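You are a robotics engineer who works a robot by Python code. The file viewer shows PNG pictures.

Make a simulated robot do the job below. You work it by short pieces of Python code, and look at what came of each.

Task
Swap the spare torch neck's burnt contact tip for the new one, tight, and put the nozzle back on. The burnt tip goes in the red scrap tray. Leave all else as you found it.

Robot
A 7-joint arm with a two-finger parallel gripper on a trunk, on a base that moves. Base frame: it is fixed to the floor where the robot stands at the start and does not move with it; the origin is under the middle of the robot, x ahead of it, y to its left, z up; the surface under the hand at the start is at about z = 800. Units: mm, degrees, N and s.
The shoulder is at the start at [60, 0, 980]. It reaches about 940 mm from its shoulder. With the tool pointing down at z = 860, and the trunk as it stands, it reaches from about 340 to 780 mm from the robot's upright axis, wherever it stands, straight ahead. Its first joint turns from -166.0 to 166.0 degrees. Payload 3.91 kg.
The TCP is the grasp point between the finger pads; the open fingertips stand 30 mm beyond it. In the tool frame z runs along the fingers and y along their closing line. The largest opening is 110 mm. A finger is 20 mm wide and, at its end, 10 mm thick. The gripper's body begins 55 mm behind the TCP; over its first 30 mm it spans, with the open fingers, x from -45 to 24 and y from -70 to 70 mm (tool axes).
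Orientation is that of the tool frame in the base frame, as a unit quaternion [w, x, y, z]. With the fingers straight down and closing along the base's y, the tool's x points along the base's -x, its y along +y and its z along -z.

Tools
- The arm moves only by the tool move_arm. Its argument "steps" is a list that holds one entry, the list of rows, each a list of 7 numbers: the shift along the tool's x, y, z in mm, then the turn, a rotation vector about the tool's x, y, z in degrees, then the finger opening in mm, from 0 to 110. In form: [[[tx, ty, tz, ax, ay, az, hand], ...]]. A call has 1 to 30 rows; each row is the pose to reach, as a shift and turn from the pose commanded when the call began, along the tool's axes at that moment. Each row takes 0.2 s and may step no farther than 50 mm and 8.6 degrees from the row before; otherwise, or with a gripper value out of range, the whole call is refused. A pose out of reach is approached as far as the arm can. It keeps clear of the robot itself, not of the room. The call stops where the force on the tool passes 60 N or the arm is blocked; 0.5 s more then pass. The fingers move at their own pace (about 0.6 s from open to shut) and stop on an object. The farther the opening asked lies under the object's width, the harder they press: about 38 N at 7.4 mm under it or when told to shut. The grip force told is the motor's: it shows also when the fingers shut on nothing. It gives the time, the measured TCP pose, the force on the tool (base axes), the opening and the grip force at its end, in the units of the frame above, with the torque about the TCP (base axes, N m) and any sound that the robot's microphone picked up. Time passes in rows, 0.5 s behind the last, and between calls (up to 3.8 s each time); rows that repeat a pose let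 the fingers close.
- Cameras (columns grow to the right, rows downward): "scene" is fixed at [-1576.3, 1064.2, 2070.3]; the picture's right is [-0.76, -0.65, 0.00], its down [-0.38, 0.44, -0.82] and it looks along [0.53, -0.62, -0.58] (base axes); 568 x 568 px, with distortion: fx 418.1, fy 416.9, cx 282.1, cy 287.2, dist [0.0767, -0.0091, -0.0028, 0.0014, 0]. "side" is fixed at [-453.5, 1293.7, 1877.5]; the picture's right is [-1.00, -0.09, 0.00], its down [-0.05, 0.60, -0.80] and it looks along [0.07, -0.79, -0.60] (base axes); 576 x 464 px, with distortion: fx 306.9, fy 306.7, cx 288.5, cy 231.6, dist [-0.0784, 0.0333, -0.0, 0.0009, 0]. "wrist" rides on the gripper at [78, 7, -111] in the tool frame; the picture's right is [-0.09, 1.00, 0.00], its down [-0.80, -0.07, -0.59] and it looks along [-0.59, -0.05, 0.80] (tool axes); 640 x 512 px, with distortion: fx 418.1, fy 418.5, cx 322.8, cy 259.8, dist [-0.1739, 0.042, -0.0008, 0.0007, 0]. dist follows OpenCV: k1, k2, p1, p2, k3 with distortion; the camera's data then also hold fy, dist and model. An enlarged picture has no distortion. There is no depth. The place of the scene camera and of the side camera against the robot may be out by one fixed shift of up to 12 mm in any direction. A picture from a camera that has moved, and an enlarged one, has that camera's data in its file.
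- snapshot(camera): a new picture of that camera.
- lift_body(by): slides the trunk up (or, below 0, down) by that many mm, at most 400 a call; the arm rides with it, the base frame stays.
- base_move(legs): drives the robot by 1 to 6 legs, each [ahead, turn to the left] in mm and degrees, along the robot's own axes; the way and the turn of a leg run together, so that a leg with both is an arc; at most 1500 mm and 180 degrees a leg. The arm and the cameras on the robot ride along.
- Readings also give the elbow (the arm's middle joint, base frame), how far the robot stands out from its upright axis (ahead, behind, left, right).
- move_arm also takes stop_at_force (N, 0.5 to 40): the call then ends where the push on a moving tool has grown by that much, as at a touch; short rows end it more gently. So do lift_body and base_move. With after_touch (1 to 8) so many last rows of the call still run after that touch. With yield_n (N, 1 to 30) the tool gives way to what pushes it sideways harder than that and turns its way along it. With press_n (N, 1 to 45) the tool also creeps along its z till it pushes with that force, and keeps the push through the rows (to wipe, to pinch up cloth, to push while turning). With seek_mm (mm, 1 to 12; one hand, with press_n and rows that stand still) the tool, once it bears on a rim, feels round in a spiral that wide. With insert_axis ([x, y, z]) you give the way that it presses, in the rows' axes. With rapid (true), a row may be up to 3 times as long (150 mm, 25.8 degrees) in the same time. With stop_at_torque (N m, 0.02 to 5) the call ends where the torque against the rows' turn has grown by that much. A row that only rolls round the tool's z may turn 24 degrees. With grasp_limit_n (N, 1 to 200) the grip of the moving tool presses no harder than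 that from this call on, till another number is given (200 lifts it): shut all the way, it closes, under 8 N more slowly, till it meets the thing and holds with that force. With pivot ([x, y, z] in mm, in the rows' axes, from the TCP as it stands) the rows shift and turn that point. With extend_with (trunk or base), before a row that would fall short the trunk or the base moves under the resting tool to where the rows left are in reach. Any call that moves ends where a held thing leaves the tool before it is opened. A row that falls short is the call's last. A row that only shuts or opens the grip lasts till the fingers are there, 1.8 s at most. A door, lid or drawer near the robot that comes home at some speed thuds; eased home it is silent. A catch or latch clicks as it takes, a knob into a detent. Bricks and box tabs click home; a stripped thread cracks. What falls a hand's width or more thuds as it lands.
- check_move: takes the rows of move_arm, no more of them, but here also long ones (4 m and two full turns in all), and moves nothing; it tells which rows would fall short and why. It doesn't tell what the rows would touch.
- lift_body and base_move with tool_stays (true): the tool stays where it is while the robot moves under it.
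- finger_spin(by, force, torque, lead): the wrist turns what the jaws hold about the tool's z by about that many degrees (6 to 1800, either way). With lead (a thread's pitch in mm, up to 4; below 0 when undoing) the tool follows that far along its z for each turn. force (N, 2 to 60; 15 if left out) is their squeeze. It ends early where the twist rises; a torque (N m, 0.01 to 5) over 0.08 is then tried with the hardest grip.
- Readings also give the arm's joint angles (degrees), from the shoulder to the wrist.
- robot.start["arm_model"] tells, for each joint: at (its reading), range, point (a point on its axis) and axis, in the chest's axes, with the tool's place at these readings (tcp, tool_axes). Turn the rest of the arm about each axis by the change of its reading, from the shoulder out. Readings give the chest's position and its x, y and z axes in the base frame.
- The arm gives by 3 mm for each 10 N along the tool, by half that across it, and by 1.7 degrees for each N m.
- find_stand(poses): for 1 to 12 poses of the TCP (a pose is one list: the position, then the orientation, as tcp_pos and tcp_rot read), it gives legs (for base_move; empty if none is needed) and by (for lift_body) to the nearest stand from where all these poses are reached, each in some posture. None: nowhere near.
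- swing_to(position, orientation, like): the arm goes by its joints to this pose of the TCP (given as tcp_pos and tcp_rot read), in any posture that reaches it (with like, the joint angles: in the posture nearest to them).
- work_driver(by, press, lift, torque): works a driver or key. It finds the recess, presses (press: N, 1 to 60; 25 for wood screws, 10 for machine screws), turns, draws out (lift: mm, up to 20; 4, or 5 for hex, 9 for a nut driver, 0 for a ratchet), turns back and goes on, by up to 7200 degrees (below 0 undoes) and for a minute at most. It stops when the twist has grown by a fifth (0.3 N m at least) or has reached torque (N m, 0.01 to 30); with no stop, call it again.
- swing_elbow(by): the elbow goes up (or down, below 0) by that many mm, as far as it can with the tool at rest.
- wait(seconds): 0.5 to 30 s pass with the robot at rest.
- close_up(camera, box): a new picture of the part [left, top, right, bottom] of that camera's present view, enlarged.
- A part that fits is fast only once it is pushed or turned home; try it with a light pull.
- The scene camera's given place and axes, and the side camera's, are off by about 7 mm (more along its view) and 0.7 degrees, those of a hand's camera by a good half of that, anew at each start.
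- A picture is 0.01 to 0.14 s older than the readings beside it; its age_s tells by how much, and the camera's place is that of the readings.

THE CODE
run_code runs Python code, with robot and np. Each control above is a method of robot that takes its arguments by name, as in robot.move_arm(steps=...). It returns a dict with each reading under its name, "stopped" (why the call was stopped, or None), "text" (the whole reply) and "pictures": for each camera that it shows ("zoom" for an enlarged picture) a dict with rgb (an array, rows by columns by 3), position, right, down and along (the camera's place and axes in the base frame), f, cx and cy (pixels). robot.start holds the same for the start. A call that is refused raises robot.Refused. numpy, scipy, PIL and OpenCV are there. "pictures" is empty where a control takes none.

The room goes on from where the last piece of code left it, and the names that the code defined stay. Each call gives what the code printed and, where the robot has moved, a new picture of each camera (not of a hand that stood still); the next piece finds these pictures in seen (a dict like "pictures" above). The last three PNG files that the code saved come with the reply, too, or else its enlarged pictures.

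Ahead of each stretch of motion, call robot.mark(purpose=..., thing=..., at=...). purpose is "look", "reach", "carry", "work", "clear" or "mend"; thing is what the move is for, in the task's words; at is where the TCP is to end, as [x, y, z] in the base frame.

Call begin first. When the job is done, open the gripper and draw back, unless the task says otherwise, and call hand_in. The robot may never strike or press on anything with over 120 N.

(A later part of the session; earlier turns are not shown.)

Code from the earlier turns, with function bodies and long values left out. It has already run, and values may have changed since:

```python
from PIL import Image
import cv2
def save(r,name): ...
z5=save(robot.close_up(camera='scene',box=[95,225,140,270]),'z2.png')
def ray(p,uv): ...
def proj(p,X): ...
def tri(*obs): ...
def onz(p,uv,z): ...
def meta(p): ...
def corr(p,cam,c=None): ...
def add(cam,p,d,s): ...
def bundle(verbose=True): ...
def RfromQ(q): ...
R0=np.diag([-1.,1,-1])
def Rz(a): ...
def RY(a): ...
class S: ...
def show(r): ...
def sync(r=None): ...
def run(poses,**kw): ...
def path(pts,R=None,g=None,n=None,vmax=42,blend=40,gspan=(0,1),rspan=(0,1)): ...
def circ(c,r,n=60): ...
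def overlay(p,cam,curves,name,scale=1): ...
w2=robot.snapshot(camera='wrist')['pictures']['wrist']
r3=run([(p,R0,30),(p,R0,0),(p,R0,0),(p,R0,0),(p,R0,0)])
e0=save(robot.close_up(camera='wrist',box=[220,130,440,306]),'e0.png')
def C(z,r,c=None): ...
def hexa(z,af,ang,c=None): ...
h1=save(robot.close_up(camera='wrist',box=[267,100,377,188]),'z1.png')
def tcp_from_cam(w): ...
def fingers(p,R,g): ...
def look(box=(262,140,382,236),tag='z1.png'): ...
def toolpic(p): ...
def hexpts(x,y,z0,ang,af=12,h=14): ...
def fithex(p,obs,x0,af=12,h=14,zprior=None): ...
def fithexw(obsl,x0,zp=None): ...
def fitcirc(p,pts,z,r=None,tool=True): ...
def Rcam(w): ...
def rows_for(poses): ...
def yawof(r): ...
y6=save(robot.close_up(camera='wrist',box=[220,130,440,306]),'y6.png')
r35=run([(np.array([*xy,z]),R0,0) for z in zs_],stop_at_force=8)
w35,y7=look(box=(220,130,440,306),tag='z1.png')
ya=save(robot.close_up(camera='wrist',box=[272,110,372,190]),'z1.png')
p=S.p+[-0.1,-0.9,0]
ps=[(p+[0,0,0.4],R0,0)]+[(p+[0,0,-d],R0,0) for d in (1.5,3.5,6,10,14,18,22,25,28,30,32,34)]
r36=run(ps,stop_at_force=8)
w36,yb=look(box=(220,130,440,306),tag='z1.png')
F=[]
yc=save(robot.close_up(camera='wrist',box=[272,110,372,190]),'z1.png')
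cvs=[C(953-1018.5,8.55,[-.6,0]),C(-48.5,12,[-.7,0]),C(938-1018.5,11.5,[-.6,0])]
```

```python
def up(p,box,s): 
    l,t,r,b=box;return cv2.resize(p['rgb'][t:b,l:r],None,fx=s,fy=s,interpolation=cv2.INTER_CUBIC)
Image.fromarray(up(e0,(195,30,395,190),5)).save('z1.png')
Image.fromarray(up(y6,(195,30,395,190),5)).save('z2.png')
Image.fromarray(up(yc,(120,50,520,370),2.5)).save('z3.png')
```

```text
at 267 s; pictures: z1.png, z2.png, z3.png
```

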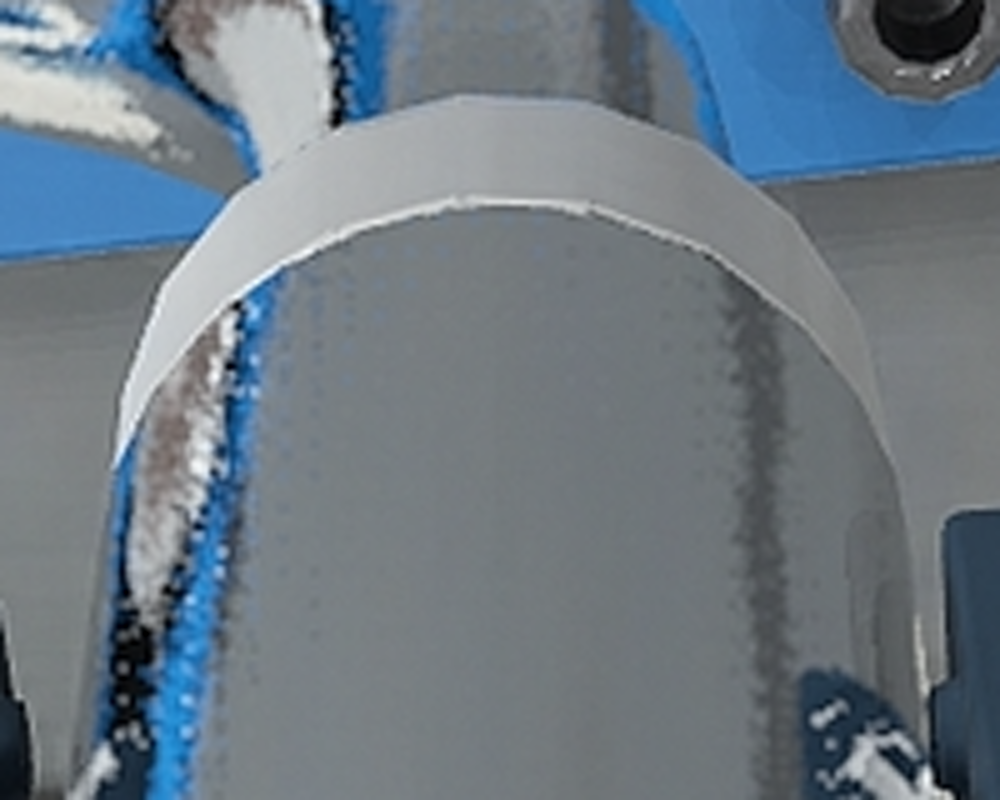

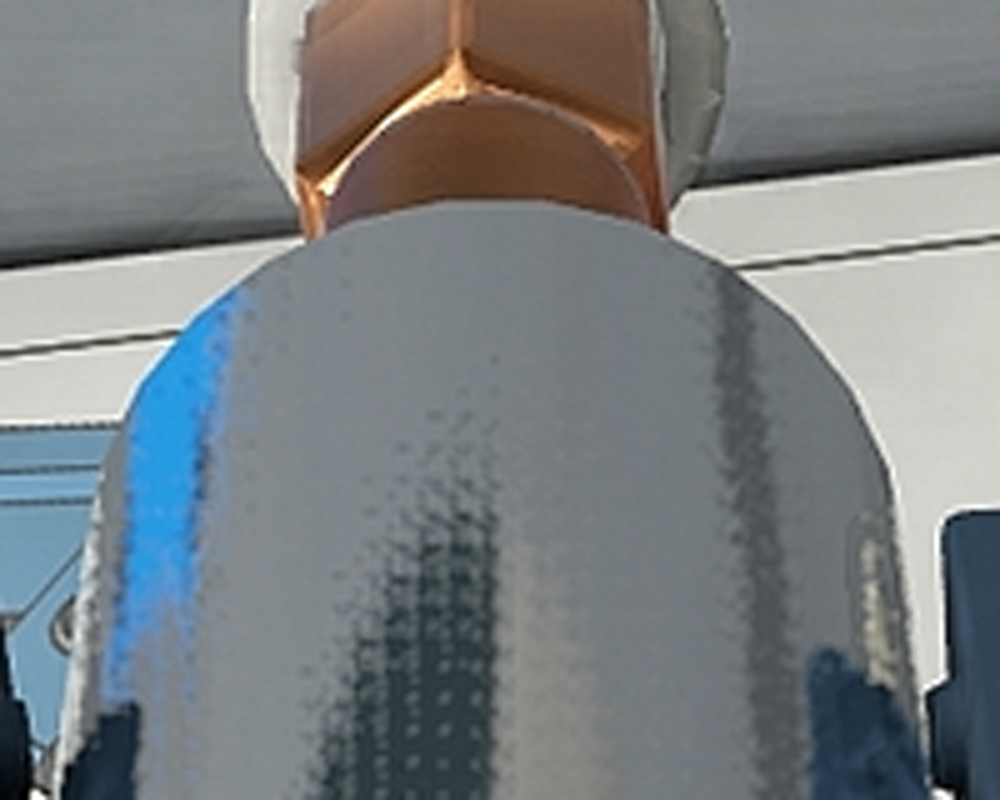

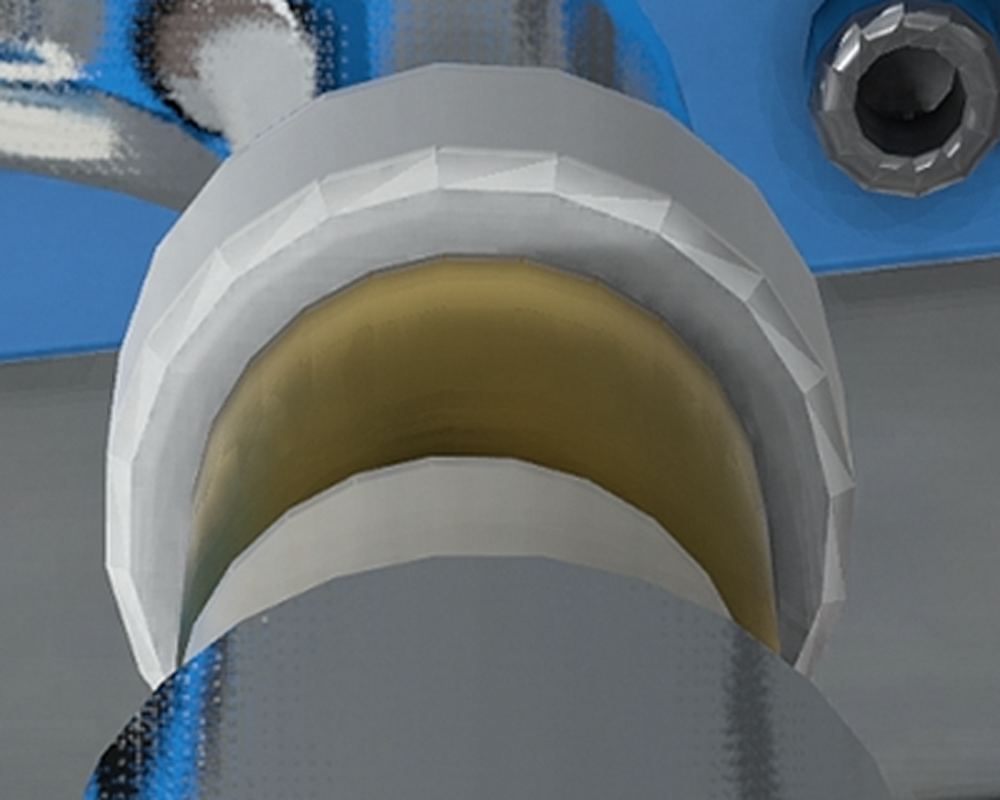

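```python
def un(pts,box,s): return [((x+.5)/s-.5+box[0],(y+.5)/s-.5+box[1]) for x,y in pts]
A=un([(163,287),(237,197),(338,128),(459,94),(586,101),(701,142),(793,217)],(195,30),5)
B=un([(159,245),(228,158),(322,95),(436,63),(556,68),(667,109),(757,181)],(120,50),2.5)
NB=un([(141,384),(220,297),(329,234),(452,200),(582,206),(700,248),(796,320)],(195,30),5)
NA=un([(147,392),(228,303),(335,239),(459,205),(589,212),(707,254),(803,325)],(195,30),5)
for zc in (930,932,934):
    qa=corr(toolpic(e0),'wrist');qb=corr(toolpic(yc),'wrist')
    Xa=np.array([onz(qa,uv,zc-986.0) for uv in A]);Xb=np.array([onz(qb,uv,zc-1018.5) for uv in B])
    print(zc,'collar now - collar then',(Xb-Xa).mean(0),fitcirc(e0,A,zc-986.0)[0],fitcirc(yc,B,zc-1018.5)[0])
print('nozzle base then/now',fitcirc(e0,NA,-46.5)[0],fitcirc(y6,NB,-46.5)[0])
for w,r in ((w2,r3),(w35,r35),(w36,r36)): print(np.degrees(RfromQ(r['tcp_rot'])[:2,2]),np.degrees(Rcam(w)[:2,2]),r['tcp_pos'],tcp_from_cam(w))
print(np.degrees(Rcam(e0)[:2,2]),tcp_from_cam(e0))
```

```text
930 collar now - collar then [  0.137  -0.424 -32.5  ] [-1.535  0.318 11.637] [-1.121 -0.116 11.861]
932 collar now - collar then [  0.262  -0.432 -32.5  ] [-2.428  0.388 11.499] [-1.874 -0.053 11.743]
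934 collar now - collar then [  0.387  -0.439 -32.5  ] [-3.321  0.457 11.361] [-2.626  0.009 11.625]
nozzle base then/now [-1.555  0.252 11.99 ] [-1.7    0.061 12.019]
[-0.115  0.115] [-0.081 -0.114] [443.9, 162.7, 985.8] [444.967 162.145 986.502]
[0.229 0.   ] [ 0.279 -0.063] [444.5, 163.6, 1018.2] [ 444.271  163.382 1018.891]
[0.229 0.   ] [ 0.267 -0.058] [444.2, 163.1, 1018.2] [ 443.943  162.882 1018.878]
[-0.122  0.107] [445.297 162.187 986.419]
at 267 s; pictures: none, as the robot has not moved
```

```python
S.R=R0.copy()
p=S.p+[0.6,-0.35,0]
robot.mark(purpose='mend',thing='nozzle',at=[p[0],p[1],986])
ps=[((S.p+p)/2+[0,0,1.3],R0,0),(p+[0,0,1.3],R0,0)]+[(p+[0,0,-d],R0,0) for d in (0,1.5,3.5,6,10,14,18,22,25,28,30,32,34)]
r37=run(ps,stop_at_force=8)
w37,yf=look(box=(220,130,440,306),tag='z1.png')
y8=save(robot.close_up(camera='scene',box=[88,215,133,260]),'z2.png')
y9=save(robot.close_up(camera='side',box=[105,198,160,242]),'z3.png')
```

```text
clock: 270.1
tcp_pos: [444.5, 163.0, 990.1]
tcp_rot: [0.002, -0.001, 1.0, 0.0]
wrist_force: [1.9, 1.7, -1.9]
ft_torque: [0.07, -0.05, 0.01]
grip_width: 23.4
grasp_force: 38.2
joint angles: [-15.7, 9.6, 8.0, 112.4, -1.7, 57.9, 24.3]
elbow: [155.5, 32.0, 1350.9]
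joints allow a turn about the tool's z of: [150.0, -200.0]
trunk travel left (down, up): [-425.0, 185.0]
robot x, y, heading: [-1.1, 2.0, -0.0]
stands out: [500.0, 250.0, 262.0, 258.0]
chest position: [-0.0, 0.2, 979.1]
chest axes: [[1.0, 0.0, -0.0004], [0.0, 1.0, -0.0003], [0.0004, 0.0003, 1.0]]
stopped in row 15: the force on the tool changed by as much as was asked; the commanded pose now lies on the row's line, as far along as the tool got
tcp by cam [444.35  161.51  991.218]
at 270 s; pictures: scene, wrist, side, z1.png, z2.png, z3.png
```

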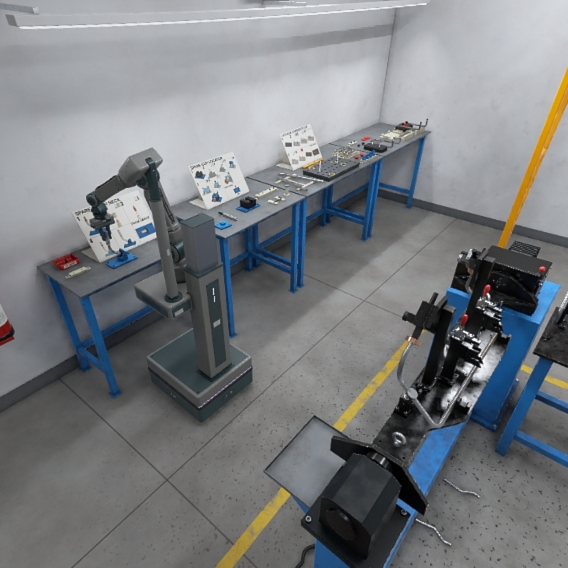

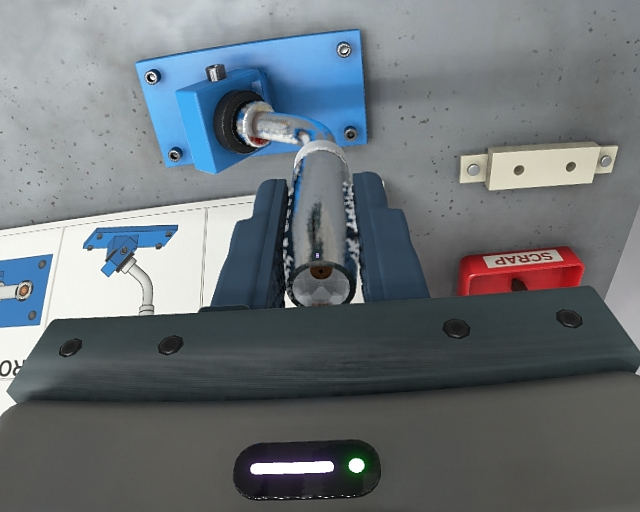

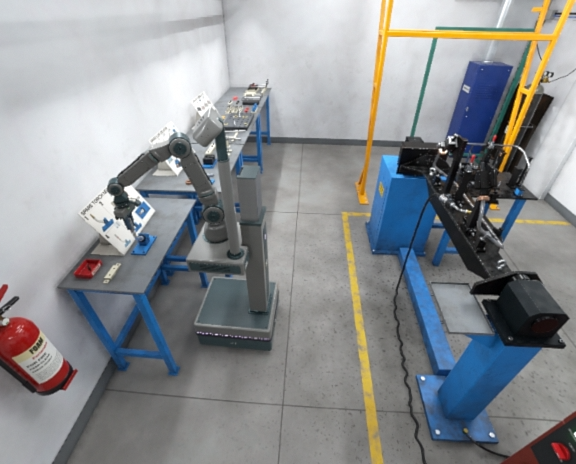

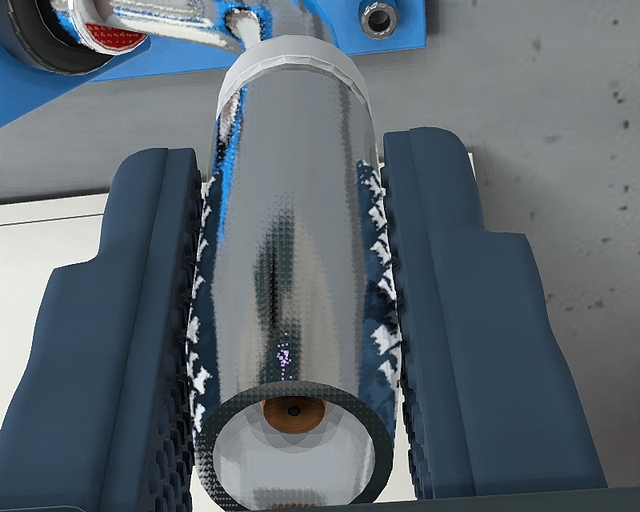

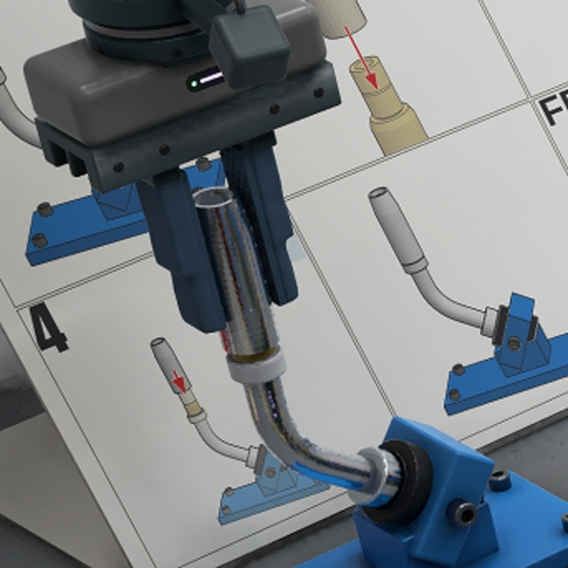

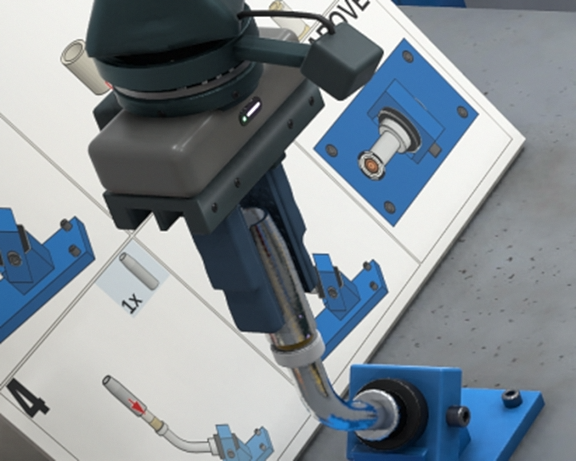

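```python
S.R=R0.copy()
p=S.p+[0.2,0.2,0]
robot.mark(purpose='work',thing='nozzle',at=[p[0],p[1],986])
ps=[(p+[0,0,-d],R0,0) for d in (2,4,6,8,9.5,11,12,13,14,14,14)]
r38=run(ps,stop_at_force=33)
w38,yg=look(box=(220,130,440,306),tag='z1.png')
y8=save(robot.close_up(camera='scene',box=[88,215,133,260]),'z2.png')
y9=save(robot.close_up(camera='side',box=[105,198,160,242]),'z3.png')
```

```text
clock: 272.5
tcp_pos: [444.0, 162.4, 985.3]
tcp_rot: [0.004, -0.001, 1.0, 0.0]
wrist_force: [4.1, 0.0, 18.7]
mean force: [2.95, -0.63, 18.67]
ft_torque: [-0.01, 0.03, 0.03]
grip_width: 23.4
grasp_force: 37.9
joint angles: [-15.7, 10.0, 8.0, 113.0, -1.8, 56.7, 24.5]
elbow: [156.0, 34.0, 1347.7]
joints allow a turn about the tool's z of: [150.0, -200.0]
trunk travel left (down, up): [-425.0, 185.0]
robot x, y, heading: [-1.1, 2.0, -0.0]
stands out: [499.0, 250.0, 261.0, 258.0]
chest position: [-0.8, -0.3, 979.3]
chest axes: [[1.0, -0.0002, 0.0006], [0.0002, 1.0, 0.0002], [-0.0006, -0.0002, 1.0]]
heard: snap
tcp by cam [444.444 163.013 985.227]
at 273 s; pictures: scene, wrist, side, z1.png, z2.png, z3.png
```

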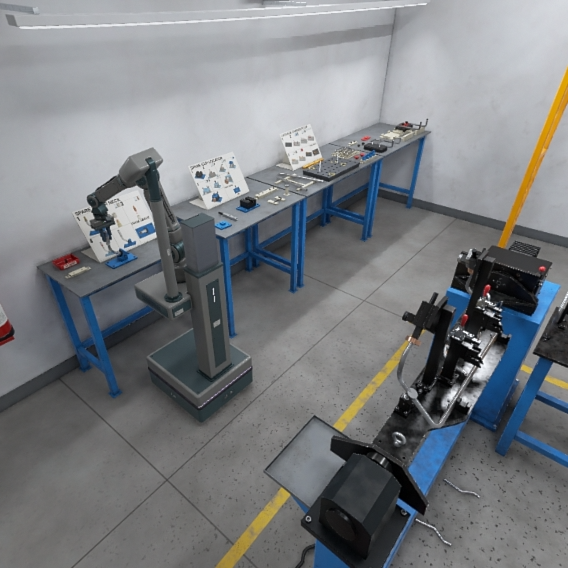

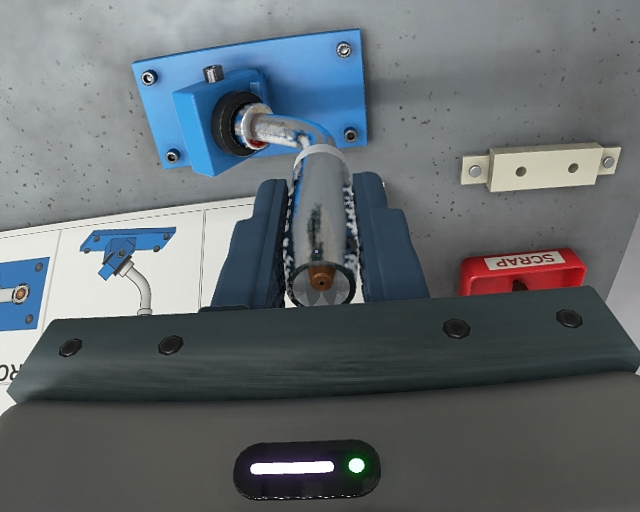

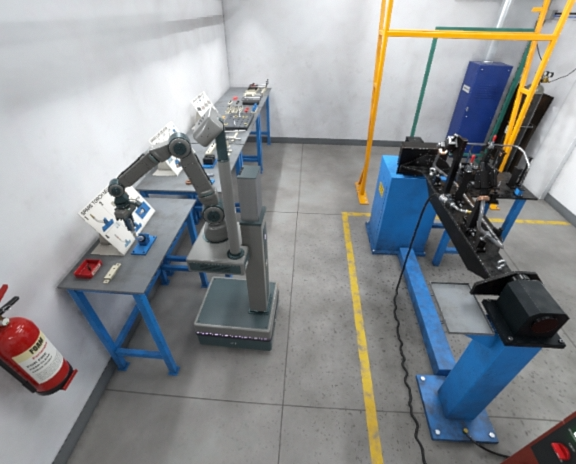

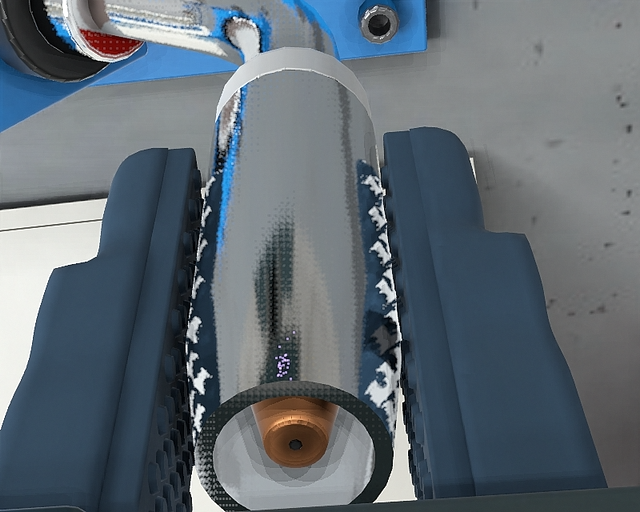

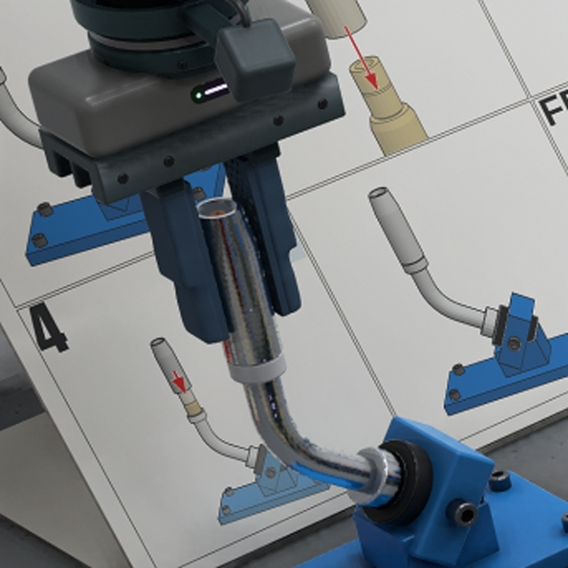

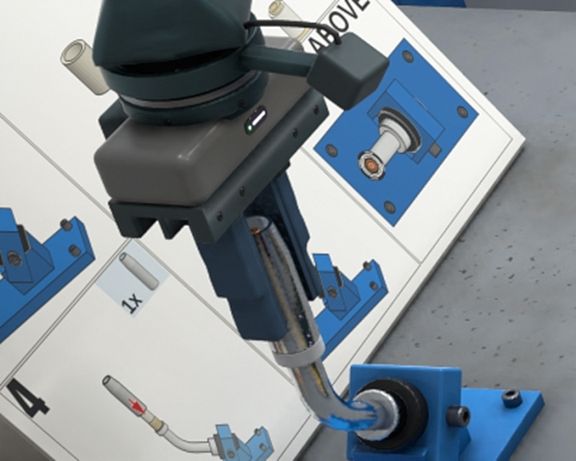

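```python
robot.mark(purpose='work',thing='nozzle',at=[444.3,162.6,986])
p=S.p.copy()
r39=run([(p+[0,0,d],R0,0) for d in (3,6,8,8,8)])
w39,yh=look(box=(220,130,440,306),tag='z1.png')
```

```text
clock: 273.6
tcp_pos: [444.1, 162.4, 985.3]
tcp_rot: [0.003, -0.001, 1.0, 0.0]
wrist_force: [3.1, 0.3, -0.2]
mean force: [2.98, -0.39, -0.71]
ft_torque: [0.04, -0.13, 0.03]
grip_width: 23.4
grasp_force: 38.1
joint angles: [-15.7, 9.8, 8.0, 113.0, -1.8, 56.8, 24.5]
elbow: [156.0, 34.0, 1347.7]
joints allow a turn about the tool's z of: [150.0, -200.0]
trunk travel left (down, up): [-425.0, 185.0]
robot x, y, heading: [-1.1, 2.0, -0.0]
stands out: [499.0, 250.0, 262.0, 258.0]
chest position: [0.1, 0.0, 979.1]
chest axes: [[1.0, -0.0001, -0.0004], [0.0001, 1.0, -0.0002], [0.0004, 0.0002, 1.0]]
tcp by cam [444.523 163.031 985.168]
at 274 s; pictures: scene, wrist, side, z1.png
```

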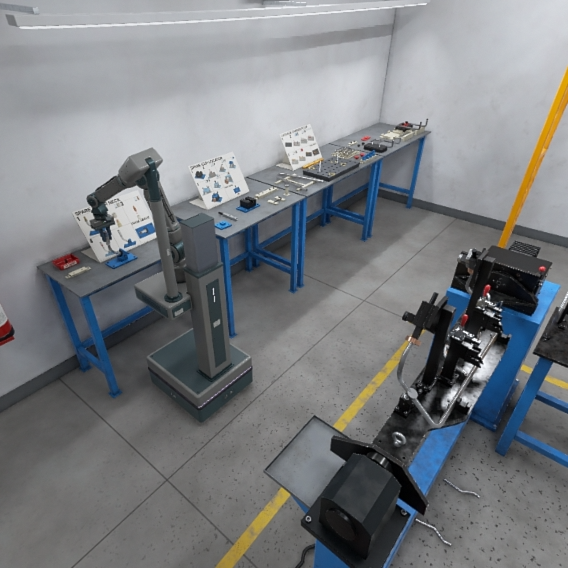

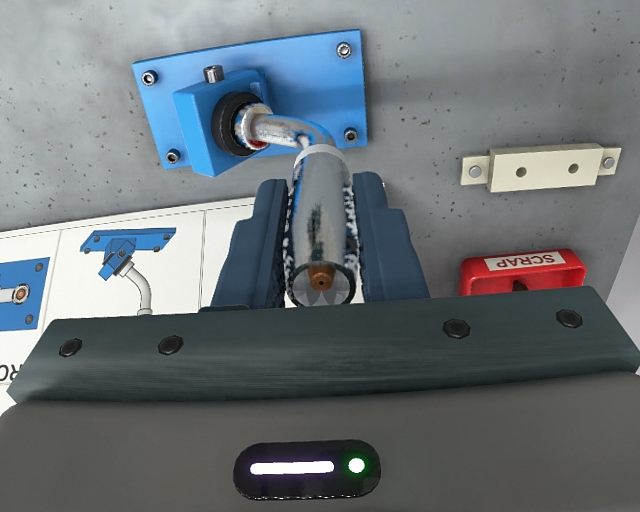

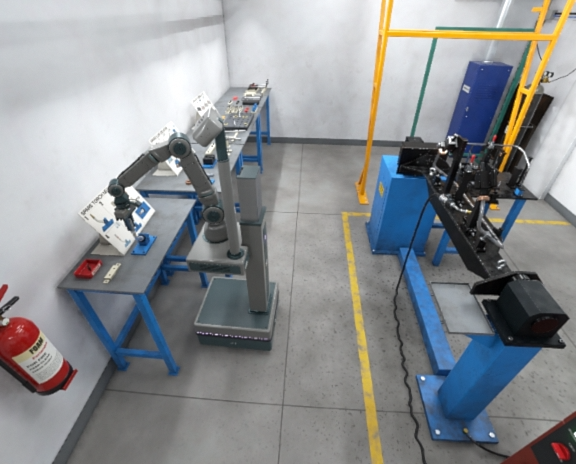

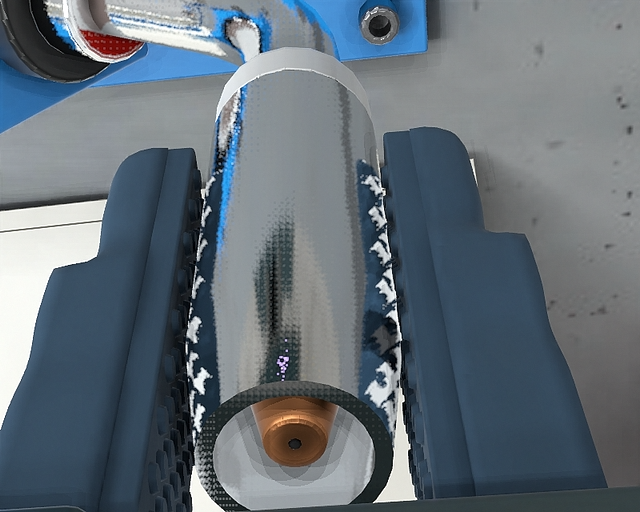

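```python
p=S.p.copy()
r40=run([(p+[0.2,0,d],R0,0) for d in (1.7,1.7,1.7)])
w40,yi=look(box=(220,130,440,306),tag='z1.png')
```

```text
clock: 274.3
tcp_pos: [444.1, 162.4, 985.3]
tcp_rot: [0.003, -0.001, 1.0, 0.0]
wrist_force: [2.3, 1.8, -5.4]
mean force: [2.32, 1.54, -5.48]
ft_torque: [0.03, -0.14, 0.01]
grip_width: 23.4
grasp_force: 38.1
joint angles: [-15.7, 9.8, 8.0, 113.0, -1.7, 56.9, 24.4]
elbow: [156.0, 34.0, 1347.7]
joints allow a turn about the tool's z of: [150.0, -200.0]
trunk travel left (down, up): [-425.0, 185.0]
robot x, y, heading: [-1.1, 2.0, -0.0]
stands out: [500.0, 250.0, 262.0, 258.0]
chest position: [0.2, 0.2, 979.2]
chest axes: [[1.0, 0.0002, -0.0005], [-0.0002, 1.0, -0.0004], [0.0005, 0.0004, 1.0]]
tcp by cam [445.34  161.541 986.202]
at 274 s; pictures: scene, wrist, side, z1.png
```

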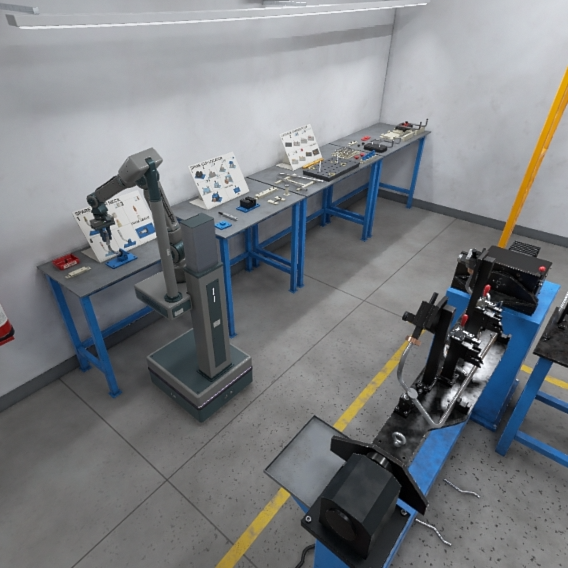

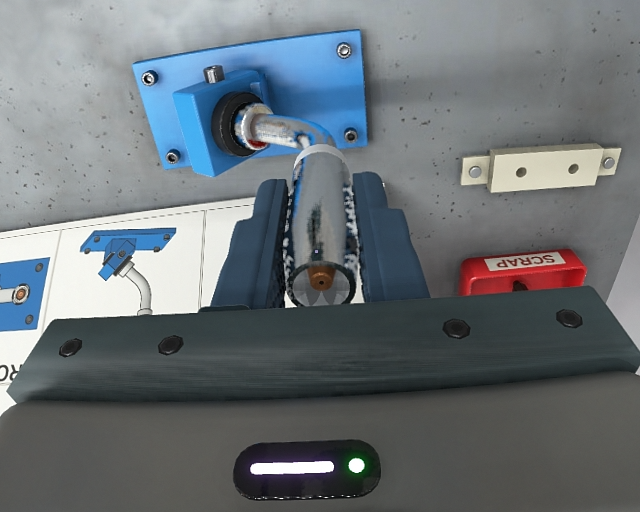

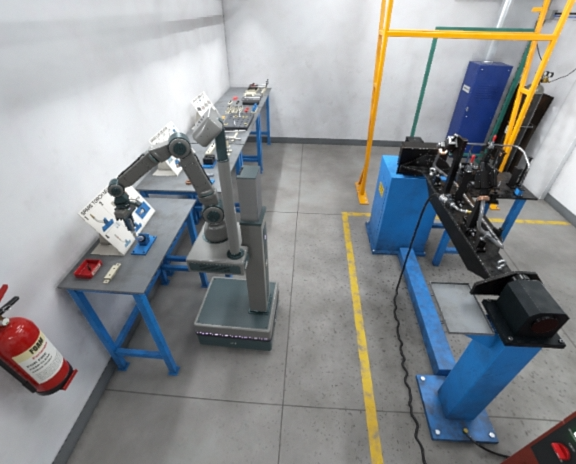

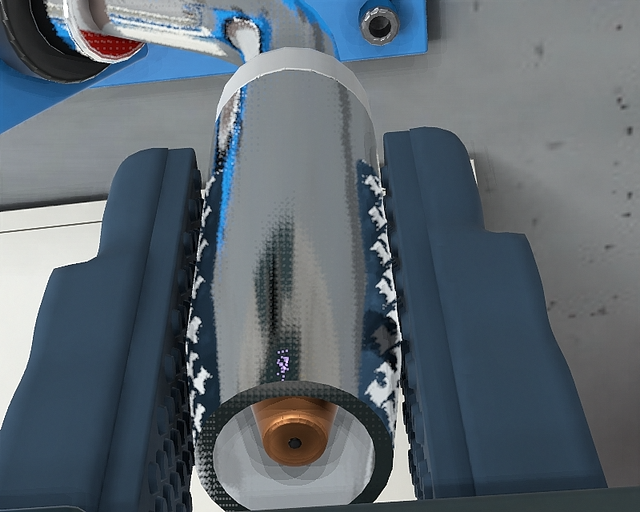

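```python
tgt=[415,162,1120]
robot.mark(purpose='clear',thing='nozzle',at=tgt)
r41=run([(S.p,R0,30),(S.p,R0,44)])
S.p=np.array([444.4,162.4,987.3])
r42=run(path([[444.4,162.4,1075],tgt],R=R0,g=90,blend=25,vmax=32))
wf,z_a=look(box=(220,100,440,276),tag='z1.png')
z_b=save(robot.close_up(camera='scene',box=[50,210,145,290]),'z2.png')
z_c=save(robot.close_up(camera='side',box=[68,195,168,290]),'z3.png')
z_d=robot.close_up(camera='scene',box=[95,225,140,270])['pictures']['zoom']
Image.fromarray(np.hstack([z5['rgb'],z_d['rgb']])).save('z1.png')
```

```text
clock: 276.1
tcp_pos: [444.1, 162.4, 985.1]
tcp_rot: [0.004, -0.001, 1.0, 0.001]
wrist_force: [-1.1, 0.4, 0.3]
mean force: [0.77, 0.27, -0.39]
ft_torque: [-0.03, 0.01, 0.0]
grip_width: 44.3
grasp_force: 0.0
joint angles: [-15.7, 9.9, 8.0, 113.0, -1.8, 56.8, 24.5]
elbow: [156.0, 34.0, 1347.7]
joints allow a turn about the tool's z of: [150.0, -200.0]
trunk travel left (down, up): [-425.0, 185.0]
robot x, y, heading: [-1.1, 2.0, -0.0]
stands out: [499.0, 250.0, 262.0, 258.0]
chest position: [-0.3, 0.0, 979.2]
chest axes: [[1.0, -0.0001, 0.0], [0.0001, 1.0, -0.0001], [0.0, 0.0001, 1.0]]
clock: 277.8
tcp_pos: [416.1, 163.1, 1119.3]
tcp_rot: [-0.001, -0.001, 1.0, -0.001]
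wrist_force: [-0.9, 0.4, 0.1]
ft_torque: [0.01, 0.0, 0.0]
grip_width: 90.1
grasp_force: 0.1
joint angles: [-15.9, 0.5, 8.8, 101.4, 0.0, 78.1, 24.6]
elbow: [98.0, 15.7, 1359.0]
joints allow a turn about the tool's z of: [140.0, -190.0]
trunk travel left (down, up): [-425.0, 185.0]
robot x, y, heading: [-1.1, 2.0, -0.0]
stands out: [468.0, 250.0, 262.0, 258.0]
chest position: [-0.3, 0.1, 979.2]
chest axes: [[1.0, 0.0, 0.0], [0.0, 1.0, -0.0002], [0.0, 0.0002, 1.0]]
tcp by cam [ 415.438  161.458 1119.26 ]
at 278 s; pictures: scene, wrist, side, z2.png, z3.png, z1.png
```

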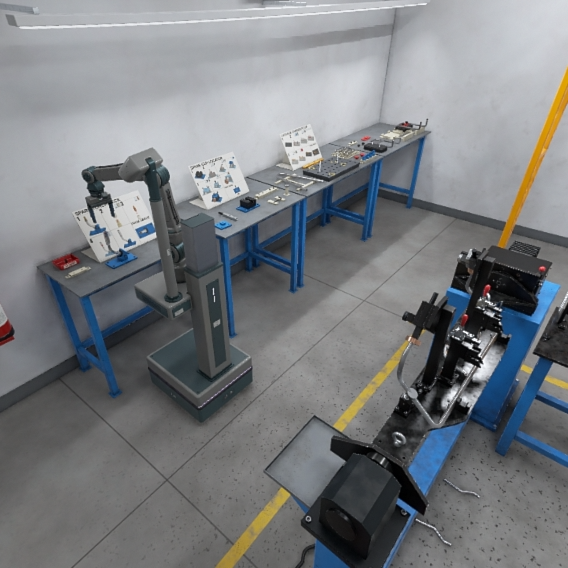

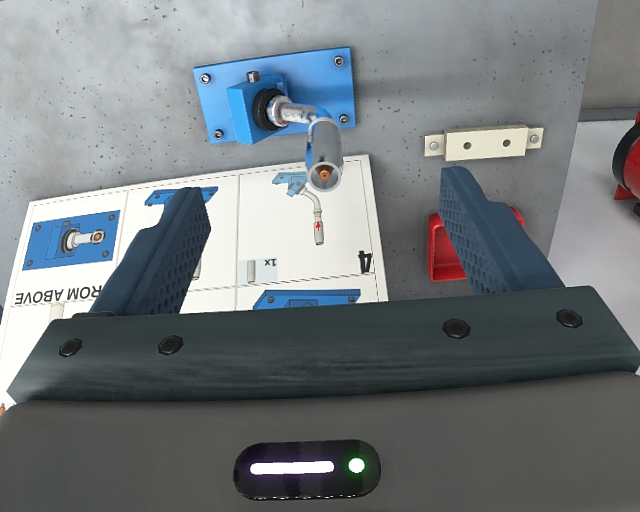

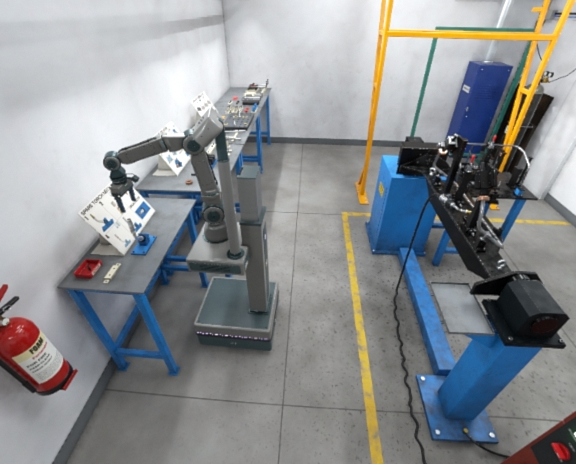

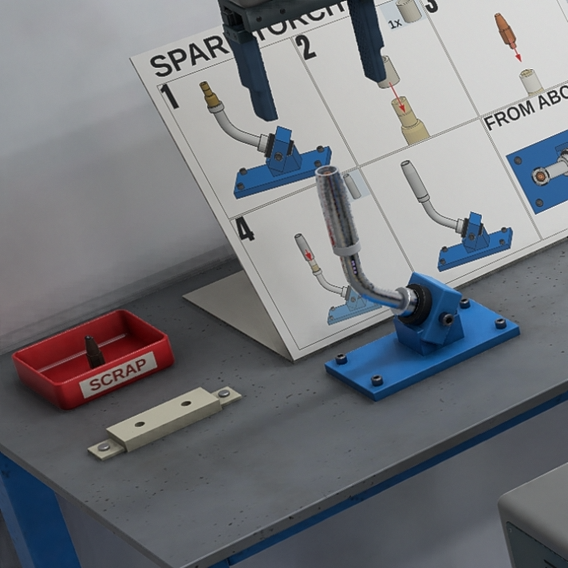

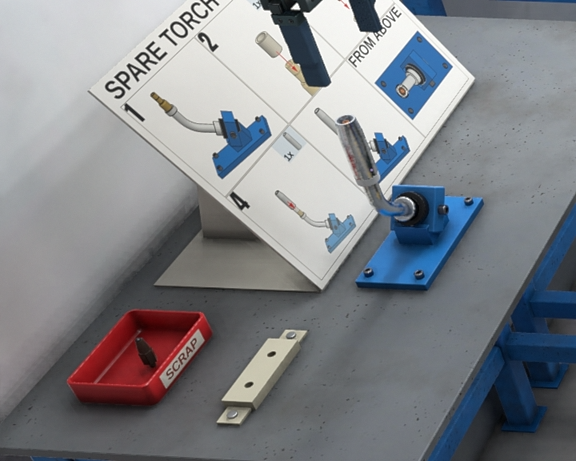

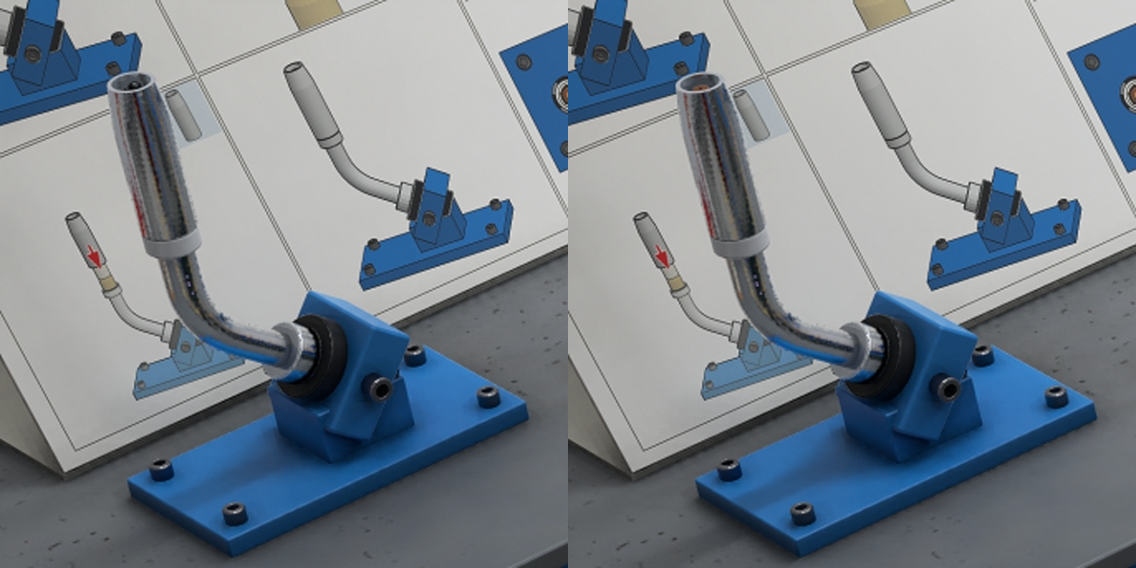

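Request:
hand_in()

```text
Handed in.
```

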